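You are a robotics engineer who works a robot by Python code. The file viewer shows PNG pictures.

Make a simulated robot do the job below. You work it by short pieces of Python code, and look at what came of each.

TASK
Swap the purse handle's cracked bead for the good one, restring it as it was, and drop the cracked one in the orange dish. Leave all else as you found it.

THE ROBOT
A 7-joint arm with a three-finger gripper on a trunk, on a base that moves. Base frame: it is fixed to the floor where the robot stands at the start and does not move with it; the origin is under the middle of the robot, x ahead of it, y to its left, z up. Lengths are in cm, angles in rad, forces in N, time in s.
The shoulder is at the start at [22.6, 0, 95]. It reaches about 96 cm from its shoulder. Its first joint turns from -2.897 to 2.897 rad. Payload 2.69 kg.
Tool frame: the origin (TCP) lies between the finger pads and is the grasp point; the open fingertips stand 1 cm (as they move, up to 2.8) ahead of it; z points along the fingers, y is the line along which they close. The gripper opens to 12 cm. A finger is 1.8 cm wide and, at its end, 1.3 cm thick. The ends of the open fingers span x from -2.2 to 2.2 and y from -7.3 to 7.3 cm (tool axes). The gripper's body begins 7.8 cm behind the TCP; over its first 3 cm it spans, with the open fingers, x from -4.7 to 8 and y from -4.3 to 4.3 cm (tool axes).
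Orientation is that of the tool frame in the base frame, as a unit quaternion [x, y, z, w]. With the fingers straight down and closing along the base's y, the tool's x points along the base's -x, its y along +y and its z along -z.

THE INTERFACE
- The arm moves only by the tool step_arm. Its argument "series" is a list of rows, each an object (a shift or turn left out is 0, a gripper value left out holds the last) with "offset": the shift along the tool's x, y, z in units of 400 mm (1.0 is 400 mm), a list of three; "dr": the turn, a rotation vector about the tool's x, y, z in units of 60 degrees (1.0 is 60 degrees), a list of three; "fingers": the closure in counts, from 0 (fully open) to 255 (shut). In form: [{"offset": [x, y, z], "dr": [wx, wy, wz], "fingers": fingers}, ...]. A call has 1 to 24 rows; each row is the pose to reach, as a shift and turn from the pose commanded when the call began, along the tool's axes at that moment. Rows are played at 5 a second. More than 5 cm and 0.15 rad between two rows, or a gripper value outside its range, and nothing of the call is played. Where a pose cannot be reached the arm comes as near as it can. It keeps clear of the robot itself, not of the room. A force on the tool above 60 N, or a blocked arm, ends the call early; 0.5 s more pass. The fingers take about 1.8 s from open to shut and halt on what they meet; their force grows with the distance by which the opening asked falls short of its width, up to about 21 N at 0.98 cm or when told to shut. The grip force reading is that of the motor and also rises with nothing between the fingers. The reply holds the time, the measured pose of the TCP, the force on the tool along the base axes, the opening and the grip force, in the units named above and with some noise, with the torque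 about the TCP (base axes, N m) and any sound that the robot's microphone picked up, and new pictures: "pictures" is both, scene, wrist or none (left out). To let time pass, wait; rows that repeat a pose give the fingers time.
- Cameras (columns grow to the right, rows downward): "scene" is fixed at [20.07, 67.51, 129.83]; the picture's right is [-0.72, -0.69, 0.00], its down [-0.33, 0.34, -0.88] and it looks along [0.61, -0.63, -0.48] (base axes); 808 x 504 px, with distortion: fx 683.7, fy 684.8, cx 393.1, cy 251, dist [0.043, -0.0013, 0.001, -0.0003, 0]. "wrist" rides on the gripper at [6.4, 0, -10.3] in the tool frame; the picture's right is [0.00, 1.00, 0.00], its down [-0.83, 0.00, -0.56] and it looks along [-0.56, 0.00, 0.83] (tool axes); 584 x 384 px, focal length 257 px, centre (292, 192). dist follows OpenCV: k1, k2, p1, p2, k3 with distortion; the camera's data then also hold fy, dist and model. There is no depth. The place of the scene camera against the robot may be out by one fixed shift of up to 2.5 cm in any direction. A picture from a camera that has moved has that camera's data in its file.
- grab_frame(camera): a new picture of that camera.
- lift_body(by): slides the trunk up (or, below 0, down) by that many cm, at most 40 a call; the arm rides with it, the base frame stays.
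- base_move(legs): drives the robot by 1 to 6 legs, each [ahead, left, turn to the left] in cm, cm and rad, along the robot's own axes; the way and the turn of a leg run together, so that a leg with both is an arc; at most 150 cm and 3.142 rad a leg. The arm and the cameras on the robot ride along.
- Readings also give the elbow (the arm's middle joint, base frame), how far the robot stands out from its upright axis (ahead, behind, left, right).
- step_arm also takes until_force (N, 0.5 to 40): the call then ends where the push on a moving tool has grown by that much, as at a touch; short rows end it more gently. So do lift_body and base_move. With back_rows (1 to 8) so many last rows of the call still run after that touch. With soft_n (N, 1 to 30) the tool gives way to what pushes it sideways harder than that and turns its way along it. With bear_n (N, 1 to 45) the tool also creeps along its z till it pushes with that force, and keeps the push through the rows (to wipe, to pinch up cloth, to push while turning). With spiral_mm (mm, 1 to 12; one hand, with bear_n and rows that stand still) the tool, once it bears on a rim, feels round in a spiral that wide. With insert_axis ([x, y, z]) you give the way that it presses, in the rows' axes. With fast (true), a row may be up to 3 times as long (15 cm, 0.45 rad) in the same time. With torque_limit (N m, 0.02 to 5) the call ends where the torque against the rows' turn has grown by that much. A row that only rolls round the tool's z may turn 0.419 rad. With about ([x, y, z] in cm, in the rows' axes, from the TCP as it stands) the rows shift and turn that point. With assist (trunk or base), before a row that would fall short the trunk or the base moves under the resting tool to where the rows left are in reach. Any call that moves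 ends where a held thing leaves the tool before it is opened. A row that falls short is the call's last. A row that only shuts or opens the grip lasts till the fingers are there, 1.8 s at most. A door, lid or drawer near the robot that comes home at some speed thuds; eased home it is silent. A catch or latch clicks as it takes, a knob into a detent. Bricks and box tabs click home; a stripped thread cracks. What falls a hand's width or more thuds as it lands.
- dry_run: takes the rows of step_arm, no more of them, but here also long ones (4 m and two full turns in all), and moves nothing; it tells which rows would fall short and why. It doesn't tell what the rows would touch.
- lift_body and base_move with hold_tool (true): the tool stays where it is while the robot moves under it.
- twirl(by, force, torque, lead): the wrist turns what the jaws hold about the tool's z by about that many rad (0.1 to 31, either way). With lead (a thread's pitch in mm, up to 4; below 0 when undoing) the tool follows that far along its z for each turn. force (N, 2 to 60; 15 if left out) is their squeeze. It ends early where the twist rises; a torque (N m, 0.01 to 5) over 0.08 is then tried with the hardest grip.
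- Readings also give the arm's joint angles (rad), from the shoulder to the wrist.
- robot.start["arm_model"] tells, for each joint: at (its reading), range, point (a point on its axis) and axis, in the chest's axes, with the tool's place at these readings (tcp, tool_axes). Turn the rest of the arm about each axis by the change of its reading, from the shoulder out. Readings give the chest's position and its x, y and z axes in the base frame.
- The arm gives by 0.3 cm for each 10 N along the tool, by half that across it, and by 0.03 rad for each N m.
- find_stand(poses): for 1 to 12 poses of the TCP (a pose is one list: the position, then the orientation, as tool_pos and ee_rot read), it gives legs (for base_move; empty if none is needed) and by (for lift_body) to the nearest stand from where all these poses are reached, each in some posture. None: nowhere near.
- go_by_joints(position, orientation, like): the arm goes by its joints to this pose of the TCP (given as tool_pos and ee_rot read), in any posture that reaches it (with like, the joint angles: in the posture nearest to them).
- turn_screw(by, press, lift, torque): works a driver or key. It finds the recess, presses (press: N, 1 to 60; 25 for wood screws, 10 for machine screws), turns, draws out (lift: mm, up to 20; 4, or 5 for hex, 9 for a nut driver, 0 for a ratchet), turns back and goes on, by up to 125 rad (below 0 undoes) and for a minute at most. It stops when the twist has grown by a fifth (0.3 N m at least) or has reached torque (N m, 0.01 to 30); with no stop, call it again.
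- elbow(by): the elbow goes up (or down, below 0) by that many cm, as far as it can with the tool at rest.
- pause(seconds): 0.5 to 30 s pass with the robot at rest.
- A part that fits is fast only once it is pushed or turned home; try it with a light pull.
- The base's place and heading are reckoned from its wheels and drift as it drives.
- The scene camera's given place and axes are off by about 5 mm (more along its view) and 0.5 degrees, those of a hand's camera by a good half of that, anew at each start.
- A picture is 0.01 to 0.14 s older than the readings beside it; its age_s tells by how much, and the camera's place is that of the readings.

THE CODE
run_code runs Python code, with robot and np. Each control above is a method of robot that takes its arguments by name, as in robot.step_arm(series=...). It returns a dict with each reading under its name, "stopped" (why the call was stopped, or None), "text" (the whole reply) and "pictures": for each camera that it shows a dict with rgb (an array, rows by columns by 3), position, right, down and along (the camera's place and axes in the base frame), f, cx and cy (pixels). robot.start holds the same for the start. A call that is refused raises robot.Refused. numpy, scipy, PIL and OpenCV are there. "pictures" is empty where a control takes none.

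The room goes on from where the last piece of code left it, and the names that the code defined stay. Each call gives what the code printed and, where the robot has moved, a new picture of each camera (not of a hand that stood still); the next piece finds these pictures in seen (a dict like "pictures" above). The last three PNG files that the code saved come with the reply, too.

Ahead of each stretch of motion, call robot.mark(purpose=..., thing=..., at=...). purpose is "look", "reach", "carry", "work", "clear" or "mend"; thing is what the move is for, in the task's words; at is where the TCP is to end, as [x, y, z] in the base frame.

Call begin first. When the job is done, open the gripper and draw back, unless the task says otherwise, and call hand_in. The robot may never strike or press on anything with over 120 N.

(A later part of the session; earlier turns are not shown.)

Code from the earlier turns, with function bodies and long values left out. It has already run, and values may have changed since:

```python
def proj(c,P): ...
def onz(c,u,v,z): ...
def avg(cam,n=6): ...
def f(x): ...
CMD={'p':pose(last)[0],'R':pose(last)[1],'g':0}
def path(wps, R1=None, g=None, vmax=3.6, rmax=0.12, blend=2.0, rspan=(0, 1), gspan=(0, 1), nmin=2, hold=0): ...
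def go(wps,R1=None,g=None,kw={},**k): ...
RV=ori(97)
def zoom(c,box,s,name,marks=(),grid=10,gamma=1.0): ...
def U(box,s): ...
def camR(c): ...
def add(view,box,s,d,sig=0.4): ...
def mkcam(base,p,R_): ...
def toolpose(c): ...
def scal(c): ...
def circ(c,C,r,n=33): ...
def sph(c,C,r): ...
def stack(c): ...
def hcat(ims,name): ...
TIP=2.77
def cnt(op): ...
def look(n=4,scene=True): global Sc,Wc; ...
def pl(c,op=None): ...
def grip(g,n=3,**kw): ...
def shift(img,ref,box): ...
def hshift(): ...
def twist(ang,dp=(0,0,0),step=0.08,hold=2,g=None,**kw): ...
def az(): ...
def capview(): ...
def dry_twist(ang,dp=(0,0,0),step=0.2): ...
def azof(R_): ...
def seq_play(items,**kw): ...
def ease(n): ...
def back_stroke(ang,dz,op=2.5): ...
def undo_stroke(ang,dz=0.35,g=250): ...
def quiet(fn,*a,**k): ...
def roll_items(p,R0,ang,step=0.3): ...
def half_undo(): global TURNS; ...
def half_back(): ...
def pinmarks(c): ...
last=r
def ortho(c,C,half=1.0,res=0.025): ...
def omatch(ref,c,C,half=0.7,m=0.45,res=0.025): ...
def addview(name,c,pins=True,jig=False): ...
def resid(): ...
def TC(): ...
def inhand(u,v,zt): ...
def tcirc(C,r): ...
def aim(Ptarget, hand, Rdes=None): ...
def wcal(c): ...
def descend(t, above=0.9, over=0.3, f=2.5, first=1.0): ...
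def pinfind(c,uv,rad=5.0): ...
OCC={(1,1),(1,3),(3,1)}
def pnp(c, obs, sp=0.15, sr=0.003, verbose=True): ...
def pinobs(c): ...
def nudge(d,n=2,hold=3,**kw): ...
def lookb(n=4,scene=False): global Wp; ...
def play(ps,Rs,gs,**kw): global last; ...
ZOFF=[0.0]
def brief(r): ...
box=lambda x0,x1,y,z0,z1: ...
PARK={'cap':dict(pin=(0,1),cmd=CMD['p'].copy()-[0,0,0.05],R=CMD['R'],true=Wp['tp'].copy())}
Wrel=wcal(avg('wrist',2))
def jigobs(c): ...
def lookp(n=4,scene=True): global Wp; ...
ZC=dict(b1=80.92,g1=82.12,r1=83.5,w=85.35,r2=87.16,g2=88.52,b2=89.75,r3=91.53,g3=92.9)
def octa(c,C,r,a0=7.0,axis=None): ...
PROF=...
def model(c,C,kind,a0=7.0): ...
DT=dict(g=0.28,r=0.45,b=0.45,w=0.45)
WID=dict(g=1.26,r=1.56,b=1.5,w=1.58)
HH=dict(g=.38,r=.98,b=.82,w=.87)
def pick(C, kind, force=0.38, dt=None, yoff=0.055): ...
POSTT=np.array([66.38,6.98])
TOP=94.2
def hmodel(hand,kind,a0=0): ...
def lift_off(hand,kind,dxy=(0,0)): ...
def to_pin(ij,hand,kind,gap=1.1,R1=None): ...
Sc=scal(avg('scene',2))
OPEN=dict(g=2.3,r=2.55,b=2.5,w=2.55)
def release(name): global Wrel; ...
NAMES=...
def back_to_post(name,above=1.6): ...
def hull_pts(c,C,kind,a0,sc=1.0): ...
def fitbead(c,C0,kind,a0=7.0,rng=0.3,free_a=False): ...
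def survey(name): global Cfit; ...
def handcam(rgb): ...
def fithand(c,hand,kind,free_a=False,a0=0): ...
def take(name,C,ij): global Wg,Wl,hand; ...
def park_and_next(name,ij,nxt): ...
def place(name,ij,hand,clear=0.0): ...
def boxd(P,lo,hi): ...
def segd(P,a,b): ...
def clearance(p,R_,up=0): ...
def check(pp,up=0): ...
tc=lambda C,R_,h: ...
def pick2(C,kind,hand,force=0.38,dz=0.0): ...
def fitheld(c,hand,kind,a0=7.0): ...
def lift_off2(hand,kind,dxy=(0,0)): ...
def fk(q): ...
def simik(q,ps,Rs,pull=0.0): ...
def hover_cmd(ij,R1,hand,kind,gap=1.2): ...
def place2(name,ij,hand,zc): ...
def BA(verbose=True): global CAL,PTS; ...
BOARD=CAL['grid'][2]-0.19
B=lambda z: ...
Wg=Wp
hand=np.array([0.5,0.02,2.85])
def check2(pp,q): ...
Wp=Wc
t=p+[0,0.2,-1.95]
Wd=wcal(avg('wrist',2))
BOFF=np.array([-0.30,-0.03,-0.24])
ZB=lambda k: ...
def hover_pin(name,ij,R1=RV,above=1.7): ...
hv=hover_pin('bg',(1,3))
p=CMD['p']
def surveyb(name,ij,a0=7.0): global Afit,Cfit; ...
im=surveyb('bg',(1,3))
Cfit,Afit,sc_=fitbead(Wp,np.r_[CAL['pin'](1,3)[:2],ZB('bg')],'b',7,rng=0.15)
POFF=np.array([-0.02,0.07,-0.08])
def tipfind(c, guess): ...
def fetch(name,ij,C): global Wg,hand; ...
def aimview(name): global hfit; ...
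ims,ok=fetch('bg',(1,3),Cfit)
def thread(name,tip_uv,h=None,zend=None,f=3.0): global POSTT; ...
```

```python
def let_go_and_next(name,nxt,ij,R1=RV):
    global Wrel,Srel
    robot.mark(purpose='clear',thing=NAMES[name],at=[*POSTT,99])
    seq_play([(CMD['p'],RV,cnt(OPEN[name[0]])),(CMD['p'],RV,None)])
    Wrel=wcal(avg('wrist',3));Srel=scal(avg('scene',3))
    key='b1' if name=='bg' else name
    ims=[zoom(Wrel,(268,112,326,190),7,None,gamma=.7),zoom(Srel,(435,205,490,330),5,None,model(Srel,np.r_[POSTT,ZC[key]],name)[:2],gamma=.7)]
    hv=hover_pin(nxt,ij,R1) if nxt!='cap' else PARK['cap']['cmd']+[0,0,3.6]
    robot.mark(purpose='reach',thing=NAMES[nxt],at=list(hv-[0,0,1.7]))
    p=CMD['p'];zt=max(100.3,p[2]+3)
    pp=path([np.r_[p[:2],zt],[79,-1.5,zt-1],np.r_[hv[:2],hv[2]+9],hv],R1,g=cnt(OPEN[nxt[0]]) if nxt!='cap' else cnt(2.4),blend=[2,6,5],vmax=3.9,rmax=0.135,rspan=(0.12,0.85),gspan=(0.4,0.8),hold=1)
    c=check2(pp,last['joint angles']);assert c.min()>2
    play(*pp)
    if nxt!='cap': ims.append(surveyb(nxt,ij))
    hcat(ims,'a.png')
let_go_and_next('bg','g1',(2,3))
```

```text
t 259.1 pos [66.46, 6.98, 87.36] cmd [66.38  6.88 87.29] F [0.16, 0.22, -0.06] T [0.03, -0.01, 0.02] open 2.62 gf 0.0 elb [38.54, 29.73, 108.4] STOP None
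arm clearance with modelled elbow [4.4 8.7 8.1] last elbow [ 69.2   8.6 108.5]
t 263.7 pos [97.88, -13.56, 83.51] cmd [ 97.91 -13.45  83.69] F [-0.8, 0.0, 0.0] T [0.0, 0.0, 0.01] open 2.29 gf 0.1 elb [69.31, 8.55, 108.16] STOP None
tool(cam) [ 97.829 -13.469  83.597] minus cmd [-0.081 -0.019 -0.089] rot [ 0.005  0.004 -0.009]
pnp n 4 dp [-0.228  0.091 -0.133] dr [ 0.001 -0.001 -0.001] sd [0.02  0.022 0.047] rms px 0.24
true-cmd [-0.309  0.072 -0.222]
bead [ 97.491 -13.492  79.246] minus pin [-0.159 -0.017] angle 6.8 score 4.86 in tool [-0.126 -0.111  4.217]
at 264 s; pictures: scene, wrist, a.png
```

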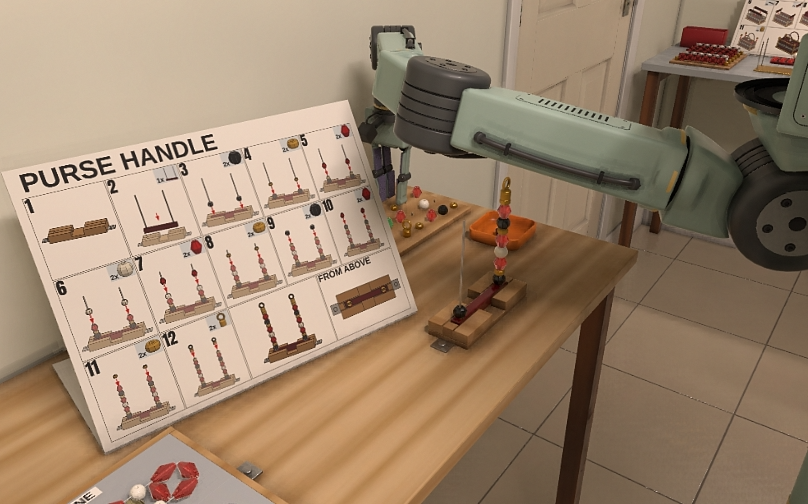

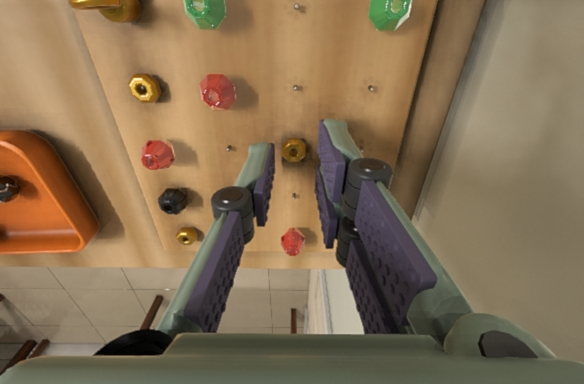

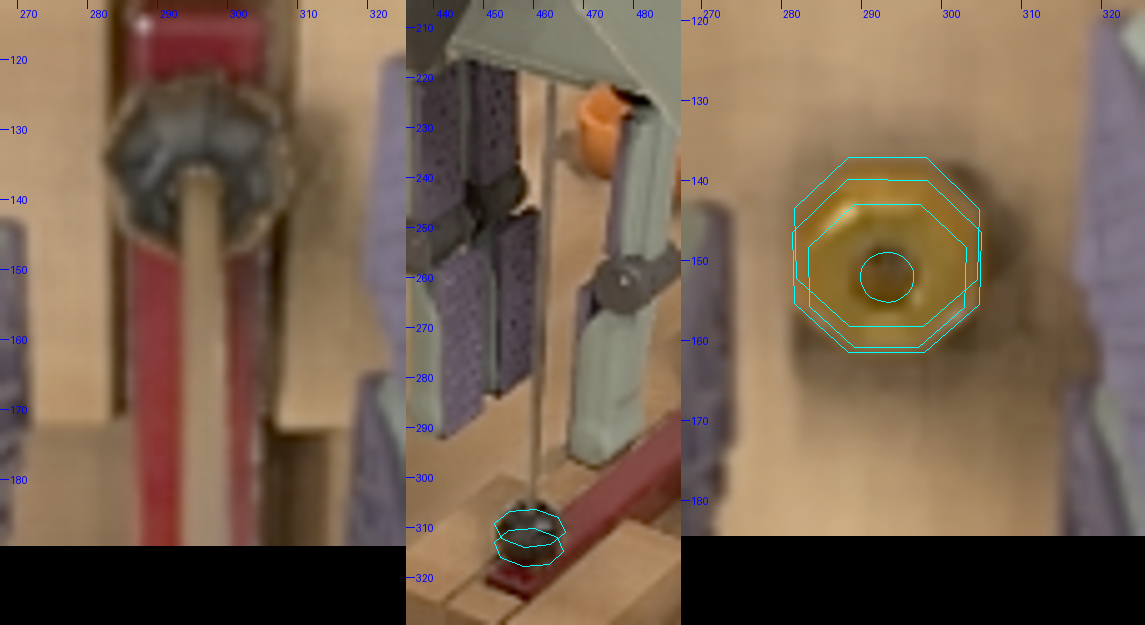

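```python
POFF=np.array([0.04,0.05,-0.05]);WID['g']=1.29
ims,ok=fetch('g1',(2,3),Cfit+[0.03,0,0]);hcat(ims,'a.png')
```

```text
move [-0.107 -0.132 -1.758]
t 265.8 pos [97.81, -13.46, 81.69] cmd [ 97.8  -13.58  81.93] F [0.31, -0.42, 3.16] T [-0.07, -0.06, 0.01] open 1.27 gf 8.1 elb [69.38, 8.57, 106.9] STOP None
tool(cam) [ 97.728 -13.468  81.801] minus cmd [-0.076  0.115 -0.127] rot [ 0.006  0.004 -0.005]
pnp n 4 dp [-0.272  0.029 -0.058] dr [ 0.002 -0.001 -0.003] sd [0.019 0.021 0.047] rms px 0.45
expected [-0.08   0.065  2.496] fit [-0.062  0.044  2.496] 8.980975123363272
t 269.9 pos [66.44, 6.87, 99.57] cmd [66.33  6.92 99.43] F [0.1, -0.2, 0.0] T [-0.01, 0.04, -0.02] open 1.27 gf 8.1 elb [39.44, 28.28, 112.81] STOP None
tool(cam) [66.406  7.196 99.637] minus cmd [0.076 0.274 0.211] rot [ 0.003  0.005 -0.005]
pnp n 16 dp [ 0.069 -0.244 -0.138] dr [0.001 0.003 0.001] sd [0.054 0.052 0.084] rms px 0.22
true [66.475  6.952 99.498] true-cmd [0.145 0.03  0.072]
in hand [-0.049  0.035  2.496] 7.0
tip predicted px [294.582 139.492] scene [463.468 220.783]
at 270 s; pictures: scene, wrist, a.png
```

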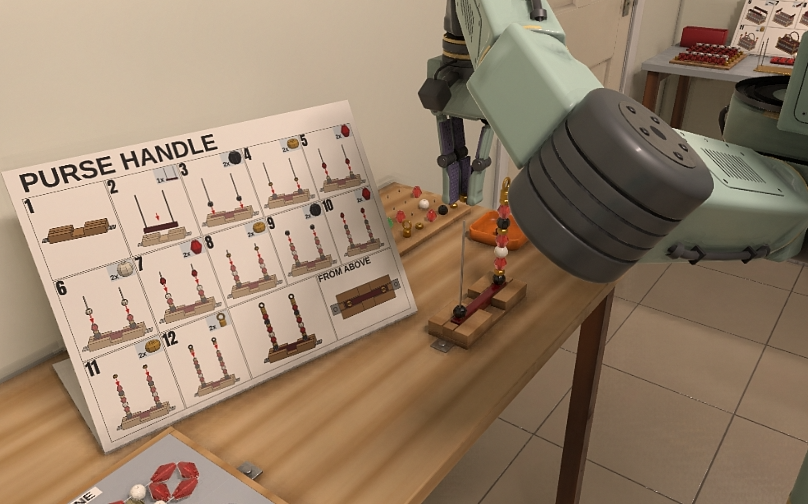

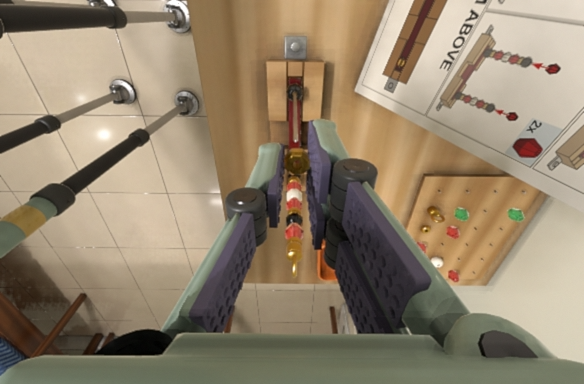

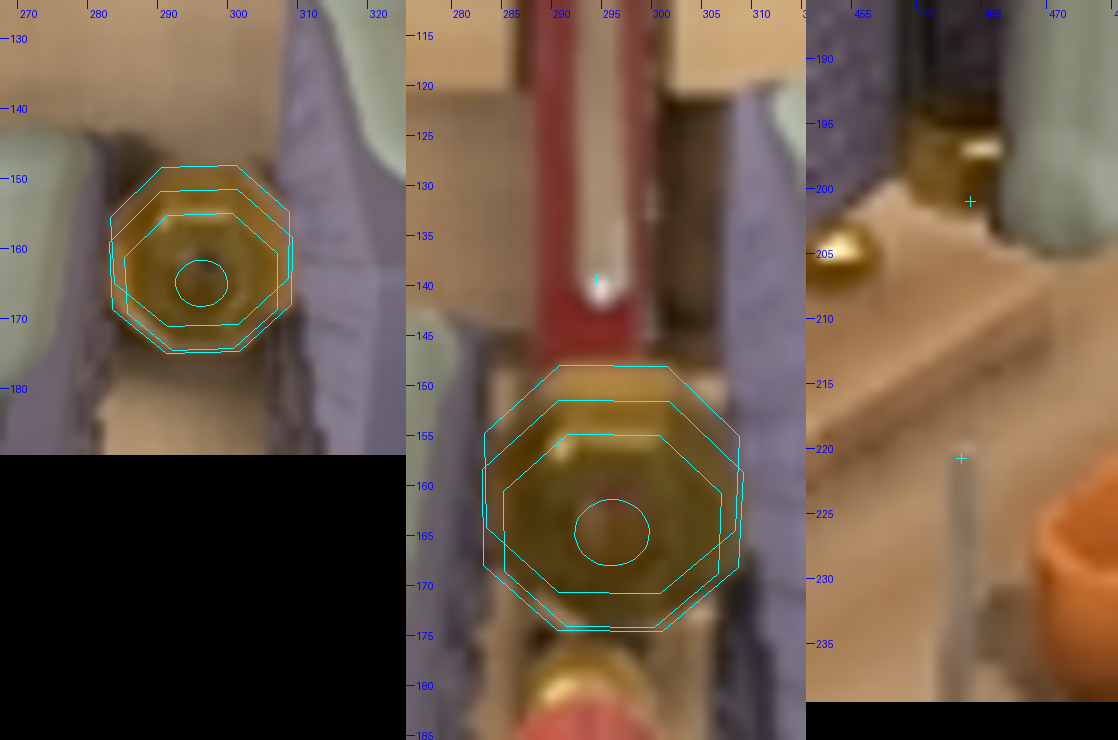

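```python
DT['g']=0.19
r=thread('g1',(295.0,139.6))
if not r['stopped']: let_go_and_next('g1','r1',(2,5))
else: hcat([zoom(Wp,(262,105,332,215),7,None,gamma=.7),zoom(Sc,(430,185,510,335),6,None,gamma=.7)],'a.png')
```

```text
tip [66.433  6.973 94.05 ]
lateral [-0.057  0.055] gap 2.4222300198350553
t 275.8 pos [66.42, 7.02, 87.28] cmd [66.27  6.98 87.18] F [0.58, -2.14, -0.07] T [-0.04, 0.0, 0.0] open 1.27 gf 7.5 elb [38.54, 29.76, 106.76] STOP None
tool(cam) [66.272  7.223 87.26 ] minus cmd [-0.     0.246  0.082] rot [ 0.001  0.006 -0.007]
pnp n 9 dp [ 0.126 -0.18  -0.157] dr [0.002 0.002 0.002] sd [0.023 0.028 0.063] rms px 0.36
true [66.399  7.043 87.103] true-cmd [ 0.126  0.066 -0.075]
bead z 84.60718911701815 seat 82.11
t 276.6 pos [66.37, 7.06, 87.29] cmd [66.27  6.98 87.18] F [-0.04, -0.65, 0.13] T [0.01, -0.02, 0.02] open 2.24 gf 0.0 elb [38.43, 29.77, 107.22] STOP None
arm clearance with modelled elbow [7.9 5.6 8.5] last elbow [ 71.3   3.1 107.9]
t 281.5 pos [98.63, -20.49, 83.82] cmd [ 98.71 -20.42  84.08] F [0.2, -0.2, 0.0] T [0.0, 0.0, 0.0] open 2.53 gf 0.0 elb [71.55, 3.29, 107.75] STOP None
tool(cam) [ 98.587 -20.434  83.958] minus cmd [-0.128 -0.011 -0.119] rot [ 0.006  0.007 -0.005]
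pnp n 3 dp [-0.274  0.058 -0.042] dr [ 0.001 -0.001 -0.002] sd [0.024 0.024 0.059] rms px 0.35
true-cmd [-0.402  0.048 -0.161]
bead [ 98.315 -20.421  79.866] minus pin [-0.14   0.027] angle 10.3 score 5.6 in tool [-0.075  0.018  4.048]
at 282 s; pictures: scene, wrist, a.png
```

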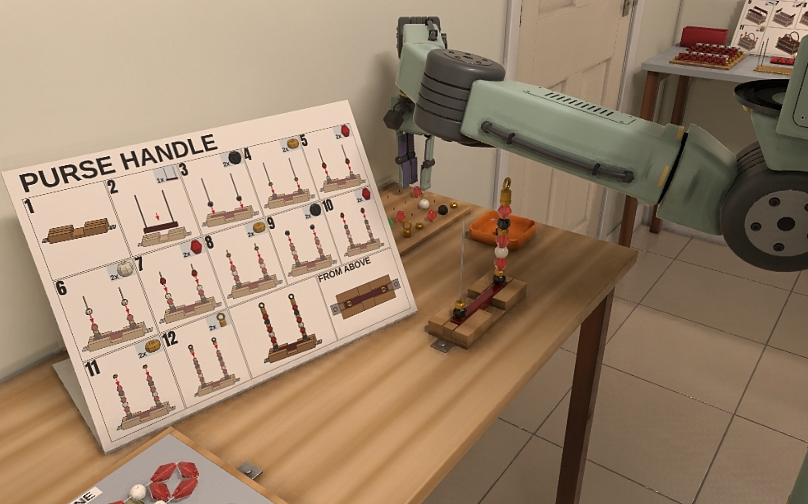

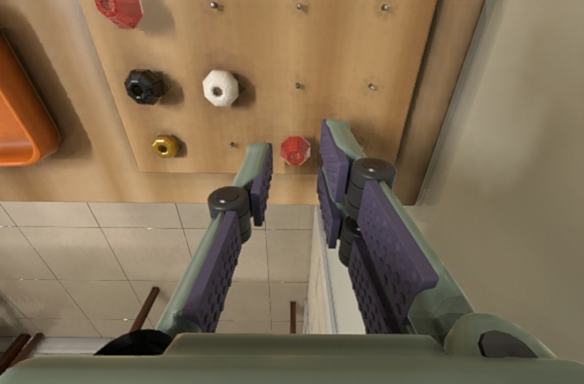

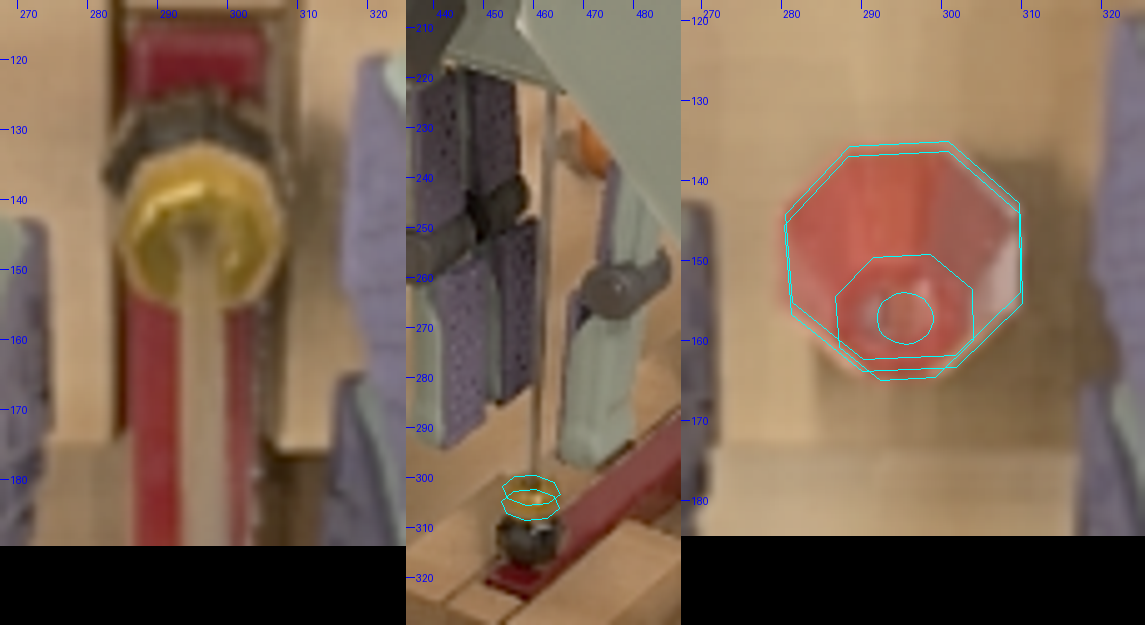

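```python
BOFF=np.array([-0.36,0.04,-0.2]);POFF=np.array([0.08,0.04,-0.02])
ims,ok=fetch('r1',(2,5),Cfit+[-0.02,0,0]);hcat(ims,'a.png')
```

```text
move [-0.039 -0.065 -1.849]
t 283.7 pos [98.62, -20.51, 82.14] cmd [ 98.68 -20.49  82.23] F [0.24, -0.09, -0.02] T [0.03, 0.03, -0.02] open 1.69 gf 8.5 elb [71.15, 3.24, 106.6] STOP None
tool(cam) [ 98.484 -20.44   82.105] minus cmd [-0.191  0.048 -0.123] rot [ 0.006  0.006 -0.007]
pnp n 3 dp [-0.199 -0.028  0.012] dr [ 0.    -0.001 -0.001] sd [0.019 0.019 0.047] rms px 0.3
expected [0.028 0.024 2.25 ] fit [-0.025  0.029  2.25 ] 5.446212705761317
t 288.0 pos [66.52, 6.81, 99.81] cmd [66.3   6.93 99.77] F [-0.2, -0.4, 0.4] T [-0.01, -0.01, 0.0] open 1.69 gf 8.3 elb [39.56, 28.2, 113.3] STOP None
tool(cam) [66.414  6.949 99.941] minus cmd [0.11  0.019 0.171] rot [ 0.005  0.007 -0.007]
pnp n 18 dp [ 0.122 -0.1   -0.195] dr [0.002 0.004 0.003] sd [0.057 0.05  0.089] rms px 0.2
true [66.536  6.849 99.746] true-cmd [ 0.232 -0.082 -0.024]
in hand [-0.023  0.023  2.25 ] 9.3
tip predicted px [294.156 136.774] scene [463.388 220.745]
at 288 s; pictures: scene, wrist, a.png
```

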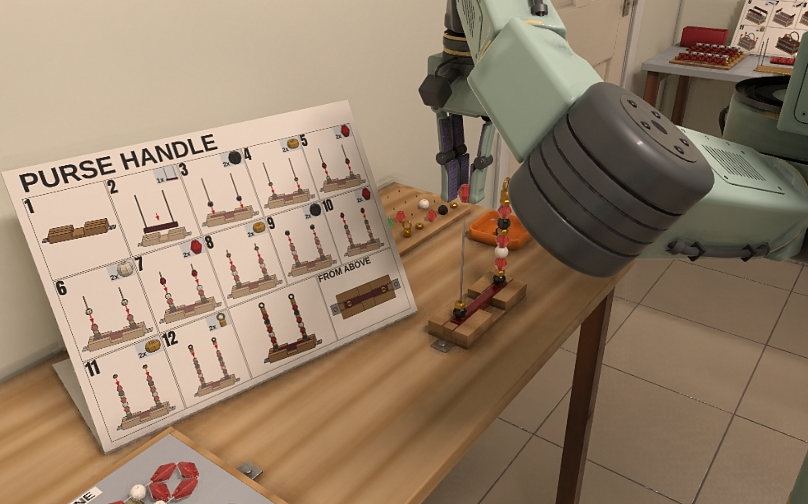

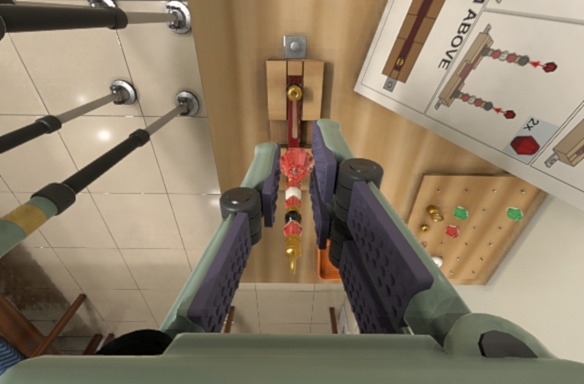

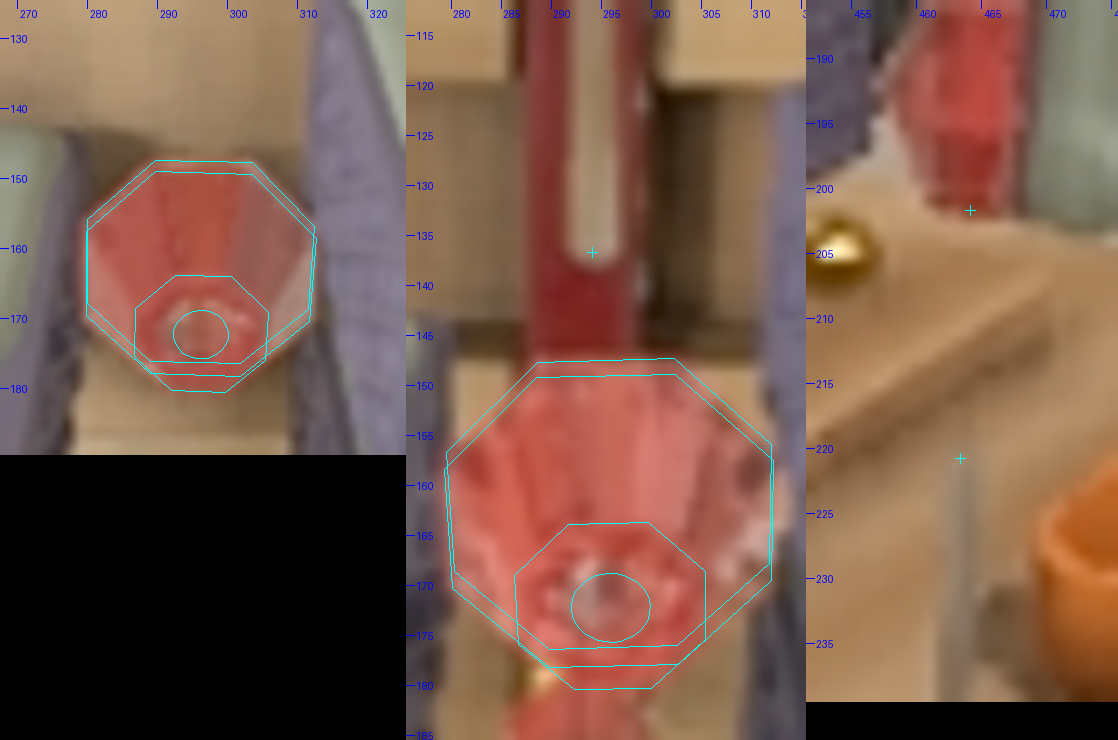

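```python
def thread(name,tip_uv,h=None,zend=None,f=3.0,slope=-0.07):
    global POSTT
    h=hfit if h is None else np.array(h)
    T=onz(Wp,*tip_uv,TOP-0.15);print('tip',T);POSTT=0.5*(POSTT+T[:2])
    bot=Wp['tp']+Wp['tR'].apply(h+[0,0,HH[name[0]]])
    d=np.r_[T[:2],TOP]-bot;p0=CMD['p'].copy();print('lateral',d[:2],'gap',-d[2])
    off=Wp['tp'][2]-p0[2]
    zc=ZC[name]
    zend=max(87.3,zc+h[2]+0.10)-off if zend is None else zend
    z0=p0[2]+d[2]
    zs=[p0[2]+(z0+0.45-p0[2])*s for s in (0.25,0.6,1.0)]+[z0+0.2,z0-0.05,z0-0.3,z0-0.6]
    rest=zs[-1]-zend
    if rest>0.25:
        n=min(14,max(3,int(np.ceil(rest/0.5))));zs+=list(zs[-1]-rest*ease(n))
    else: zs[-1]=zend
    it=[(np.r_[p0[:2]+d[:2]*min(1,(i+1)/2)+[0,slope*max(0,z0-z)/10],z],RV,None) for i,z in enumerate(zs)];it+=[it[-1]]*2
    ZOFF[0]=0.0
    r=seq_play(it,until_force=f)
    lookp();print('bead z',Wp['tp'][2]-h[2],'seat',zc)
    return r
def step(name,uv,nxt,ij,h=None,R1=RV):
    r=thread(name,uv,h)
    if not r['stopped']: let_go_and_next(name,nxt,ij,R1)
    else: hcat([zoom(Wp,(262,105,332,215),7,None,gamma=.7),zoom(Sc,(430,185,510,335),6,None,gamma=.7)],'a.png')
step('r1',(294.2,136.4),'w',(1,4),h=[0.0,0.03,2.25])
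```

```text
tip [66.418  7.    94.05 ]
lateral [-0.114  0.124] gap 2.2962270624051087
t 294.0 pos [66.18, 6.92, 87.2] cmd [66.19  6.98 87.32] F [-0.2, -1.09, -0.41] T [0.01, 0.06, -0.01] open 1.69 gf 8.7 elb [38.01, 29.4, 109.24] STOP None
tool(cam) [66.168  7.235 87.347] minus cmd [-0.022  0.252  0.023] rot [ 0.006  0.007 -0.007]
pnp n 7 dp [ 0.046 -0.236 -0.109] dr [0.001 0.002 0.004] sd [0.023 0.028 0.063] rms px 0.33
true [66.214  6.999 87.238] true-cmd [ 0.023  0.016 -0.086]
bead z 84.98830833160208 seat 83.5
t 295.1 pos [66.21, 7.15, 87.27] cmd [66.19  6.98 87.32] F [0.13, 0.2, 0.13] T [0.0, -0.01, 0.01] open 2.56 gf 0.1 elb [37.92, 29.26, 109.01] STOP None
arm clearance with modelled elbow [7.2 9.4 9.4] last elbow [ 69.    8.2 110. ]
t 299.7 pos [94.37, -17.58, 83.74] cmd [ 94.39 -17.47  83.92] F [0.2, -1.0, -0.7] T [-0.01, -0.01, 0.01] open 2.56 gf 0.1 elb [69.4, 8.51, 108.42] STOP None
tool(cam) [ 94.257 -17.411  83.892] minus cmd [-0.13   0.056 -0.025] rot [ 0.005  0.005 -0.007]
pnp n 6 dp [-0.192 -0.016 -0.062] dr [ 0.    -0.001  0.001] sd [0.023 0.021 0.042] rms px 0.33
true-cmd [-0.322  0.04  -0.087]
bead [ 93.963 -17.489  79.746] minus pin [-0.104 -0.067] angle 4.5 score 5.58 in tool [-0.076 -0.094  4.083]
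at 300 s; pictures: scene, wrist, a.png
```

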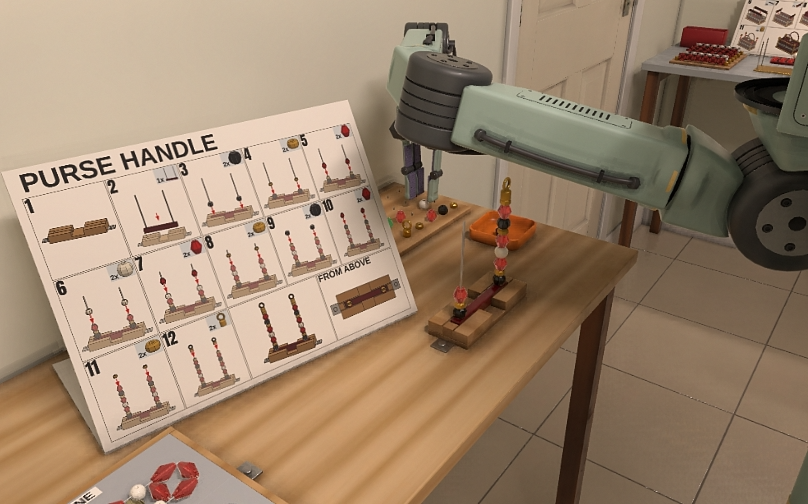

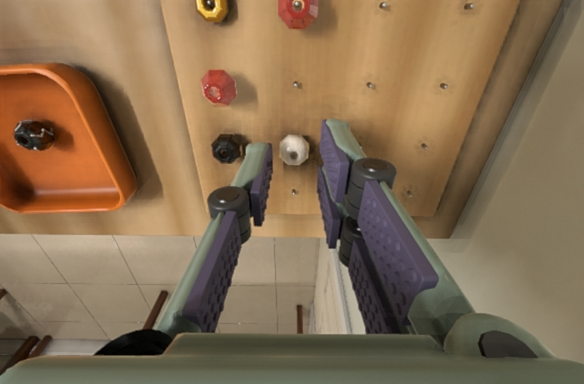

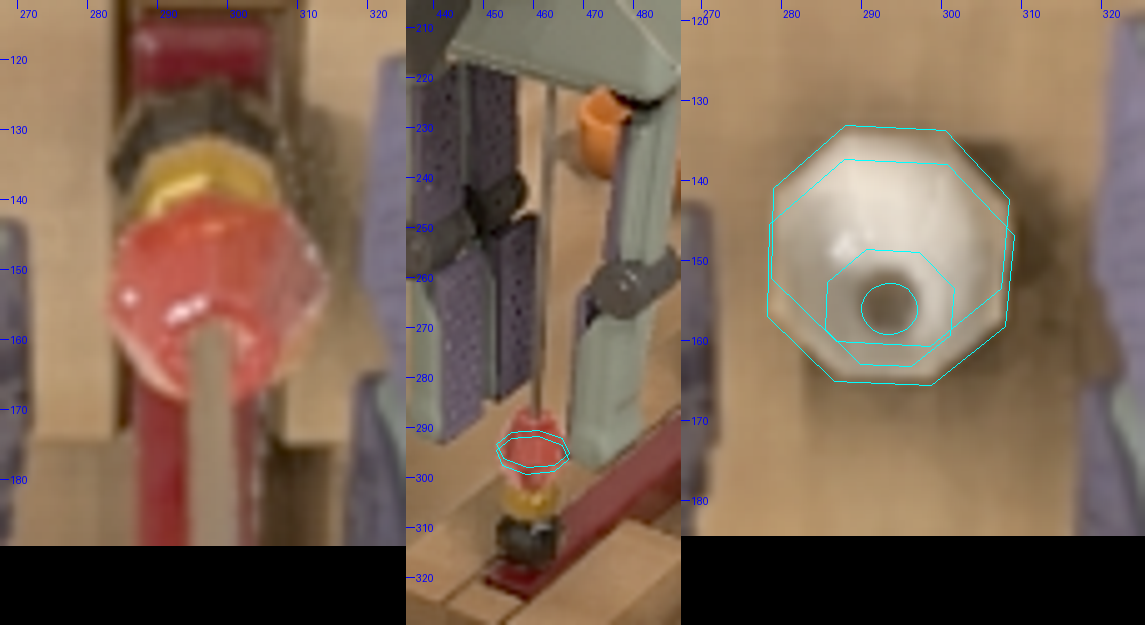

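```python
POFF=np.array([0.06,0.04,-0.02]);WID['w']=1.73
ims,ok=fetch('w',(1,4),Cfit+[0.02,0.02,0]);hcat(ims,'a.png')
```

```text
move [-0.107 -0.06  -1.883]
t 301.6 pos [94.31, -17.51, 81.99] cmd [ 94.28 -17.53  82.03] F [0.25, -0.06, 0.15] T [-0.03, 0.01, -0.02] open 1.72 gf 6.4 elb [69.46, 8.3, 107.3] STOP None
tool(cam) [ 94.092 -17.401  81.942] minus cmd [-0.188  0.125 -0.091] rot [ 0.005  0.006 -0.006]
pnp n 6 dp [-0.194 -0.007 -0.07 ] dr [-0.    -0.003  0.001] sd [0.019 0.018 0.038] rms px 0.38
expected [-0.081  0.083  2.126] fit [-0.096  0.011  2.126] 3.5741542414831495
t 305.7 pos [66.48, 7.06, 99.61] cmd [66.32  6.94 99.53] F [0.4, 0.1, -0.3] T [0.02, -0.01, -0.02] open 1.72 gf 6.3 elb [39.41, 28.27, 112.92] STOP None
tool(cam) [66.5    7.064 99.706] minus cmd [0.177 0.121 0.181] rot [ 0.003  0.007 -0.006]
pnp n 18 dp [ 0.032 -0.07  -0.091] dr [0.004 0.002 0.002] sd [0.048 0.052 0.075] rms px 0.25
true [66.533  6.994 99.616] true-cmd [0.209 0.051 0.09 ]
in hand [-0.11   0.025  2.125] 3.0
tip predicted px [293.821 139.38 ] scene [463.324 220.779]
at 306 s; pictures: scene, wrist, a.png
```

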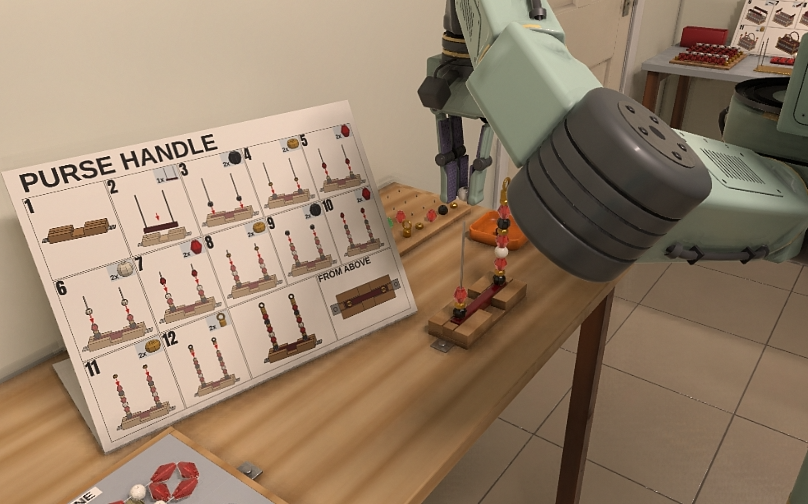

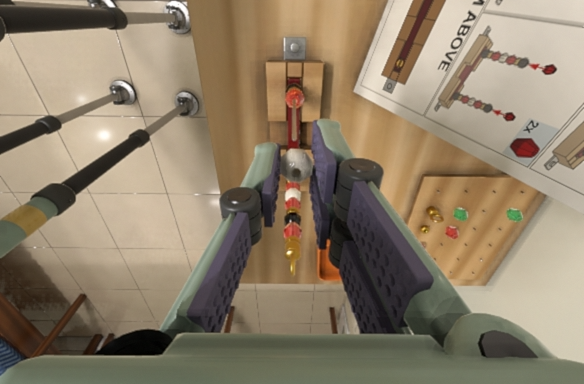

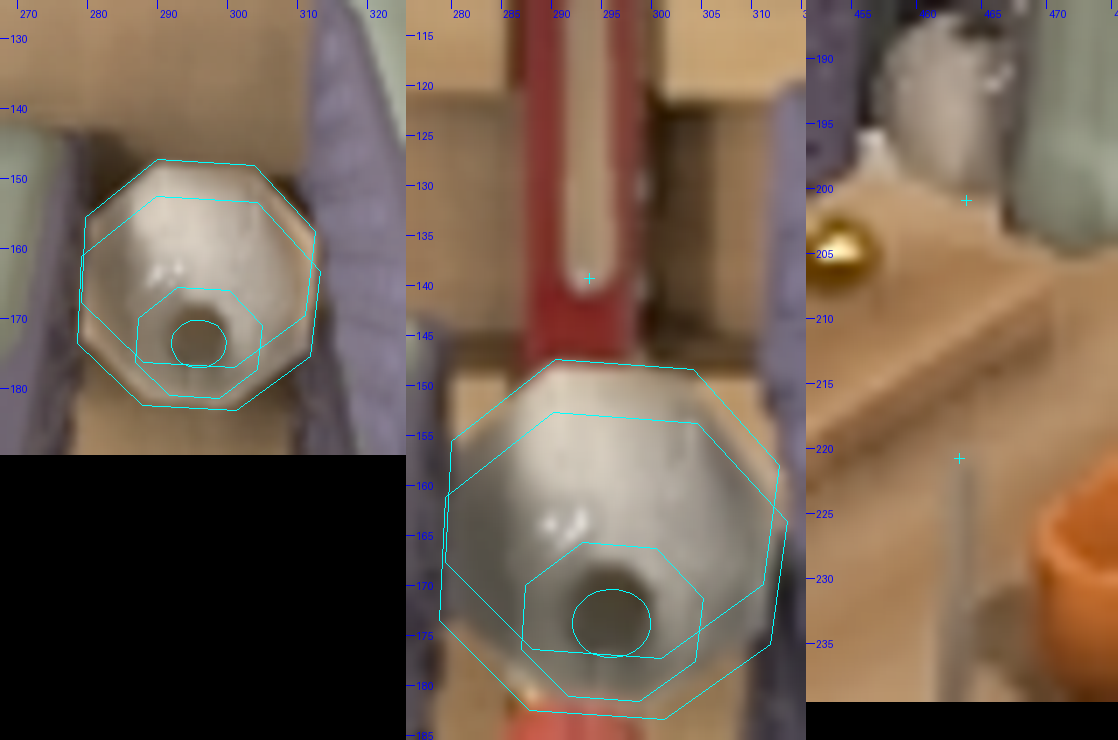

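```python
step('w',(294.5,139.1),'r2',(1,2),h=[-0.07,0.025,2.125])
```

```text
tip [66.46   7.012 94.05 ]
lateral [-0.079  0.065] gap 2.4102342572895594
t 312.1 pos [66.32, 7.0, 87.51] cmd [66.24  6.94 87.51] F [-0.15, 0.24, 2.59] T [0.0, 0.02, 0.01] open 1.72 gf 6.8 elb [37.9, 29.21, 109.39] STOP stopped in row 23: the force on the tool changed by as much as was asked; the commanded pose now lies on the row's line, as far along as the tool got
tool(cam) [66.239  7.145 87.704] minus cmd [-0.006  0.204  0.194] rot [ 0.005  0.008 -0.004]
pnp n 10 dp [ 0.09  -0.139 -0.192] dr [0.002 0.002 0.001] sd [0.023 0.029 0.066] rms px 0.32
true [66.328  7.006 87.512] true-cmd [0.083 0.065 0.002]
bead z 85.38658363483057 seat 85.35
at 312 s; pictures: scene, wrist, a.png
```

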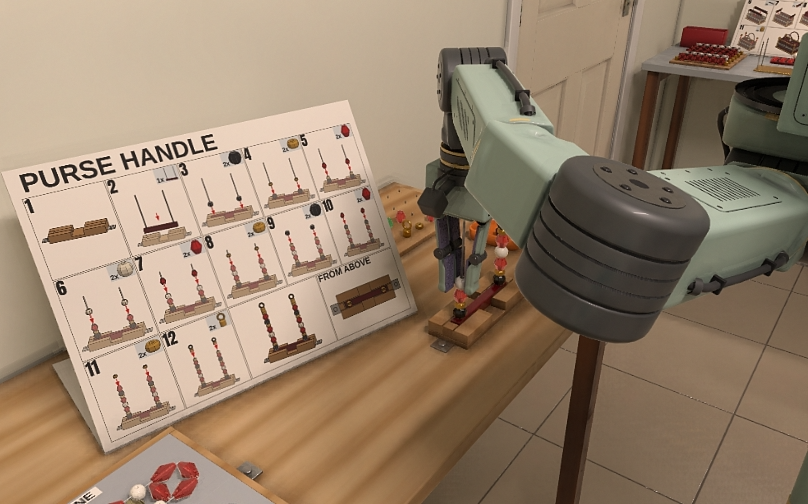

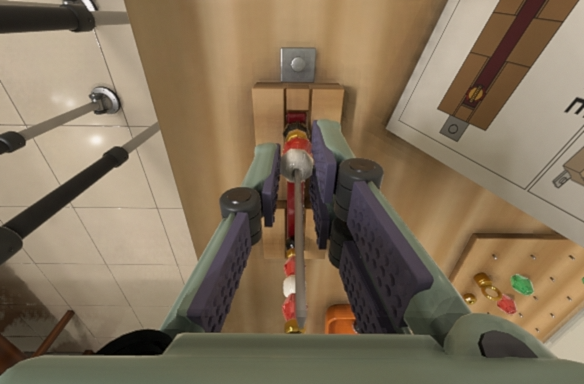

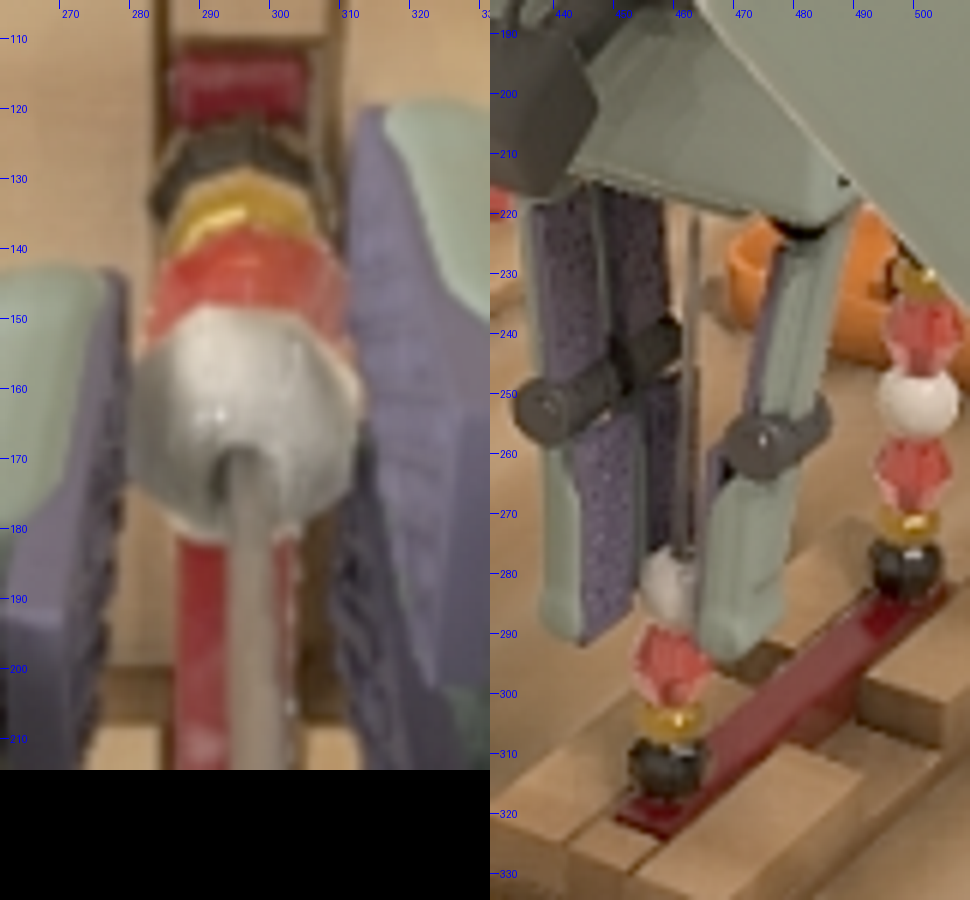

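```python
CMD['p'][2]=87.52
BOFF=np.array([-0.32,0.04,-0.16])
let_go_and_next('w','r2',(1,2))
```

```text
t 312.9 pos [66.33, 6.99, 87.51] cmd [66.24  6.94 87.52] F [-0.09, -0.05, 0.15] T [-0.01, 0.01, -0.03] open 2.56 gf 0.1 elb [37.9, 29.21, 109.39] STOP None
arm clearance with modelled elbow [ 4.1 11.2 10.2] last elbow [ 66.3  13.2 110. ]
t 317.0 pos [93.45, -10.6, 83.92] cmd [ 93.54 -10.49  84.  ] F [0.0, -0.1, -0.2] T [0.0, -0.02, 0.0] open 2.56 gf 0.1 elb [66.78, 13.3, 108.45] STOP None
tool(cam) [ 93.488 -10.369  83.948] minus cmd [-0.055  0.125 -0.048] rot [ 0.004  0.006 -0.005]
pnp n 6 dp [-0.213 -0.035 -0.114] dr [ 0.001 -0.001  0.001] sd [0.024 0.023 0.039] rms px 0.17
true-cmd [-0.268  0.089 -0.163]
bead [ 93.299 -10.527  79.866] minus pin [ 0.036 -0.078] angle 4.7 score 5.37 in tool [-0.147  0.025  3.966]
at 317 s; pictures: scene, wrist, a.png
```

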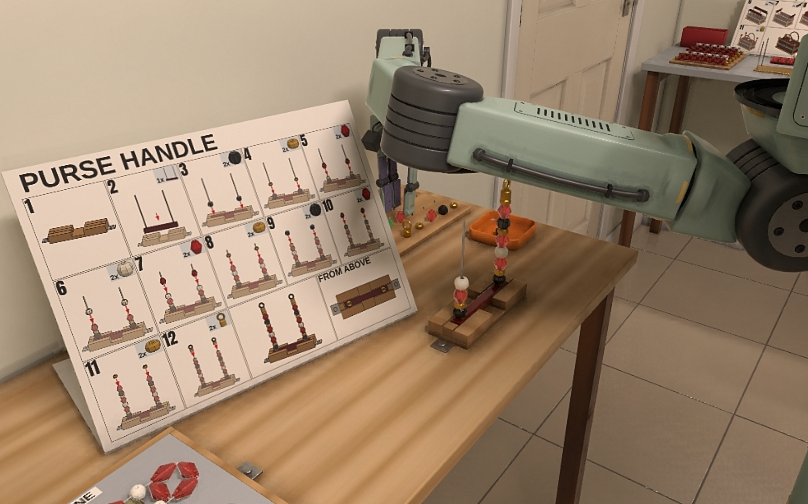

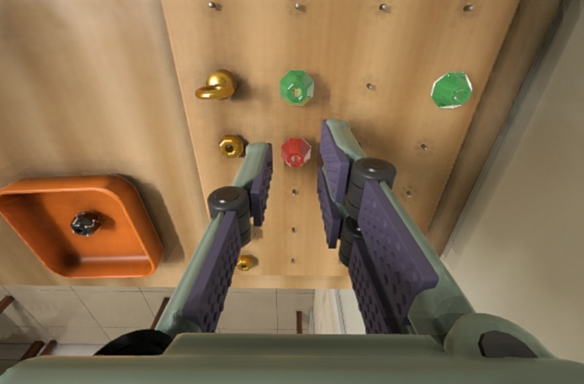

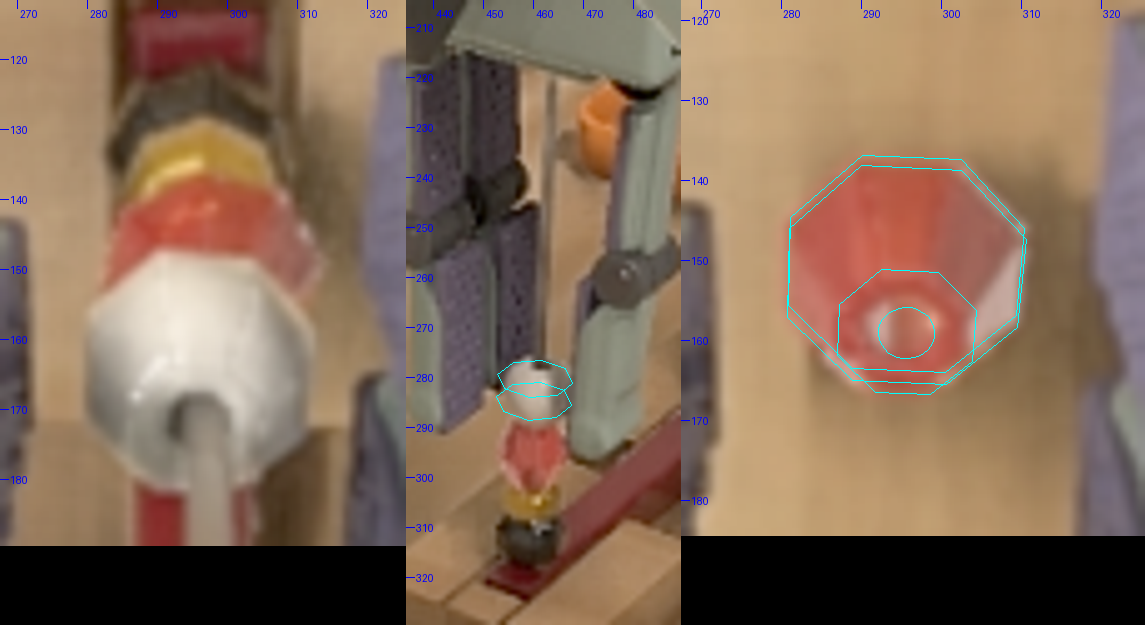

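```python
POSTT=np.array([66.42,6.98]);POFF=np.array([0.09,0.04,0.0]);WID['r']=1.68
ims,ok=fetch('r2',(1,2),Cfit+[0.02,0.02,0]);hcat(ims,'a.png')
```

```text
move [ 0.02  -0.118 -1.767]
t 319.0 pos [93.56, -10.6, 82.07] cmd [ 93.56 -10.61  82.23] F [-0.48, 0.03, -0.04] T [-0.04, 0.0, -0.01] open 1.7 gf 8.5 elb [66.86, 13.19, 107.11] STOP None
tool(cam) [ 93.418 -10.627  82.315] minus cmd [-0.145 -0.014  0.086] rot [ 0.005  0.007 -0.005]
pnp n 6 dp [-0.088  0.147 -0.21 ] dr [ 0.001 -0.001  0.   ] sd [0.02  0.019 0.035] rms px 0.14
expected [-0.04  -0.002  2.238] fit [0.008 0.021 2.238] 8.36255787037037
t 322.9 pos [66.34, 6.91, 99.73] cmd [66.3   6.94 99.74] F [0.8, -1.0, 0.5] T [0.03, 0.03, -0.01] open 1.7 gf 8.5 elb [39.22, 28.21, 112.66] STOP None
tool(cam) [66.357  7.106 99.954] minus cmd [0.062 0.17  0.216] rot [ 0.005  0.007 -0.005]
pnp n 18 dp [ 0.06  -0.124 -0.297] dr [0.001 0.002 0.   ] sd [0.052 0.049 0.087] rms px 0.27
true [66.417  6.982 99.657] true-cmd [ 0.122  0.046 -0.081]
in hand [0.004 0.01  2.238] 8.3
tip predicted px [295.587 139.26 ] scene [463.352 220.756]
at 323 s; pictures: scene, wrist, a.png
```

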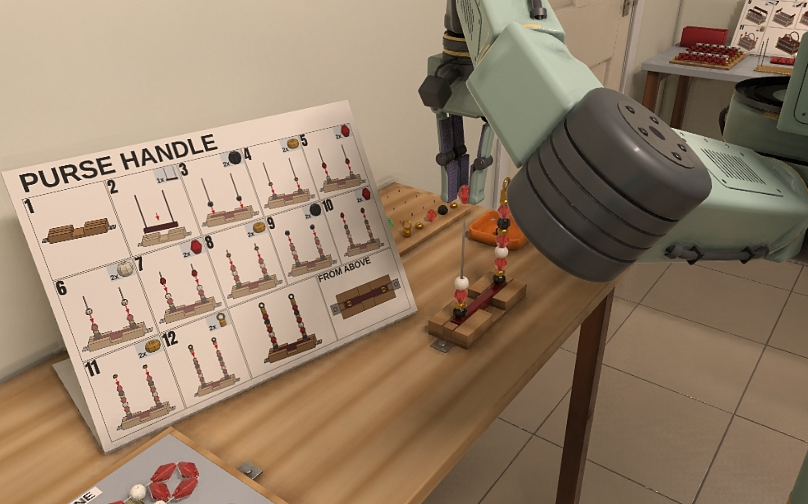

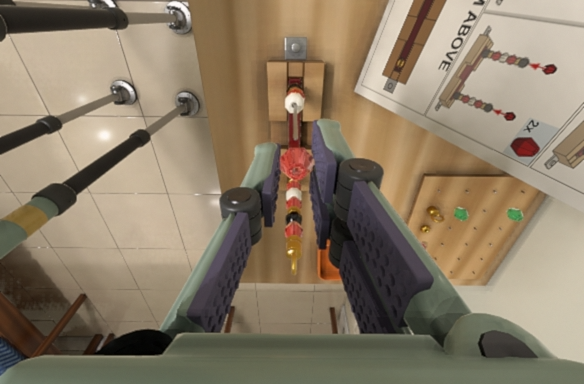

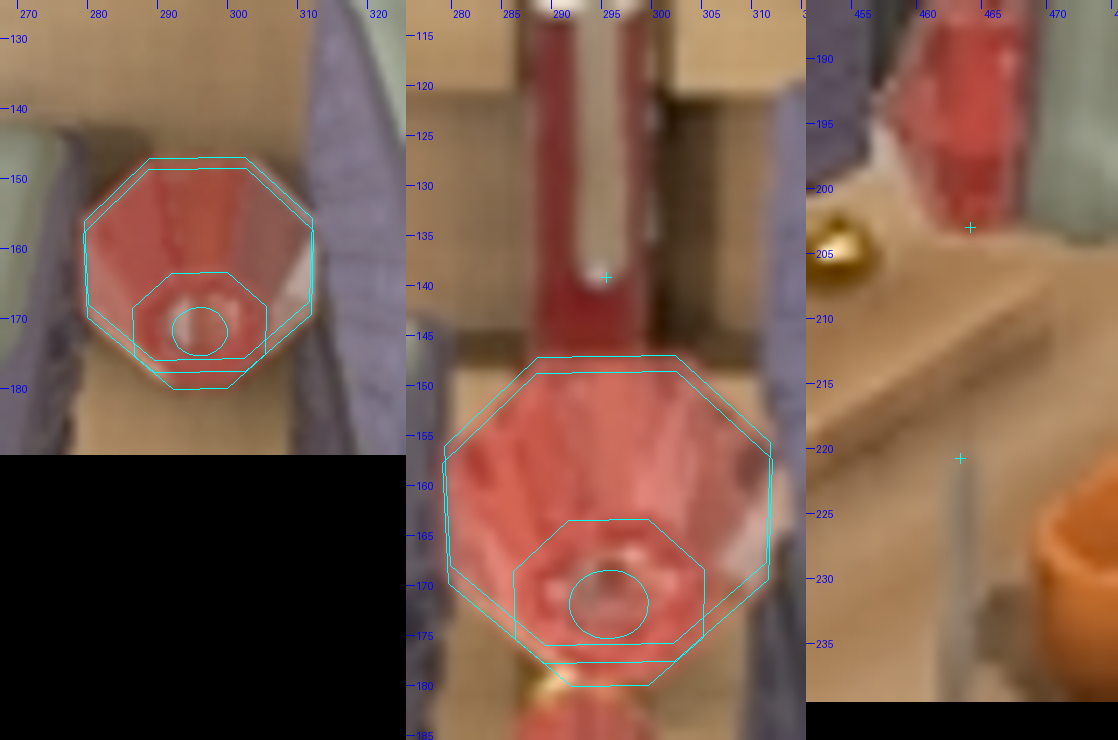

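```python
def step(name,uv,nxt,ij,h=None,R1=RV):
    hh=hfit if h is None else np.array(h)
    r=thread(name,uv,h,zend=ZC[name]+hh[2]+0.16)
    seated=abs(Wp['tp'][2]-hh[2]-ZC[name])<0.35
    if r['stopped'] and seated: CMD['p'][2]=Wp['tp'][2]+0.02
    if seated: let_go_and_next(name,nxt,ij,R1)
    else: hcat([zoom(Wp,(262,105,332,215),7,None,gamma=.7),zoom(Sc,(430,185,510,335),6,None,gamma=.7)],'a.png')
step('r2',(295.0,138.5),'g2',(0,5),h=[0.02,0.025,2.24])
```

```text
tip [66.375  7.027 94.05 ]
lateral [-0.036  0.002] gap 2.2169836370855336
t 328.2 pos [66.3, 6.94, 89.57] cmd [66.26  6.88 89.56] F [0.24, 0.32, 0.04] T [0.04, 0.0, 0.02] open 1.7 gf 8.1 elb [37.96, 28.8, 110.1] STOP None
tool(cam) [66.388  7.065 89.634] minus cmd [0.129 0.183 0.074] rot [ 0.005  0.007 -0.005]
pnp n 13 dp [ 0.011 -0.132 -0.162] dr [0.001 0.002 0.001] sd [0.026 0.029 0.066] rms px 0.26
true [66.399  6.933 89.472] true-cmd [ 0.14   0.051 -0.088]
bead z 87.23187110816404 seat 87.16
t 329.0 pos [66.3, 6.94, 89.57] cmd [66.26  6.88 89.56] F [0.05, 0.09, 0.3] T [0.02, 0.01, -0.01] open 2.57 gf 0.0 elb [38.15, 29.11, 110.09] STOP None
arm clearance with modelled elbow [ 9.7  9.6 10.2] last elbow [ 69.2   7.4 110.9]
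t 333.4 pos [90.79, -21.27, 83.48] cmd [ 90.77 -21.41  83.69] F [-0.5, -0.8, 0.0] T [0.02, 0.0, -0.03] open 2.29 gf 0.0 elb [69.81, 7.43, 108.65] STOP None
tool(cam) [ 90.799 -21.278  83.465] minus cmd [ 0.033  0.135 -0.222] rot [ 0.005  0.008 -0.007]
pnp n 4 dp [-0.294  0.036 -0.034] dr [ 0. -0. -0.] sd [0.035 0.027 0.066] rms px 0.19
true-cmd [-0.261  0.171 -0.255]
bead [ 90.384 -21.496  79.246] minus pin [-0.101 -0.128] angle 5.4 score 5.08 in tool [-0.262 -0.118  4.184]
at 333 s; pictures: scene, wrist, a.png
```

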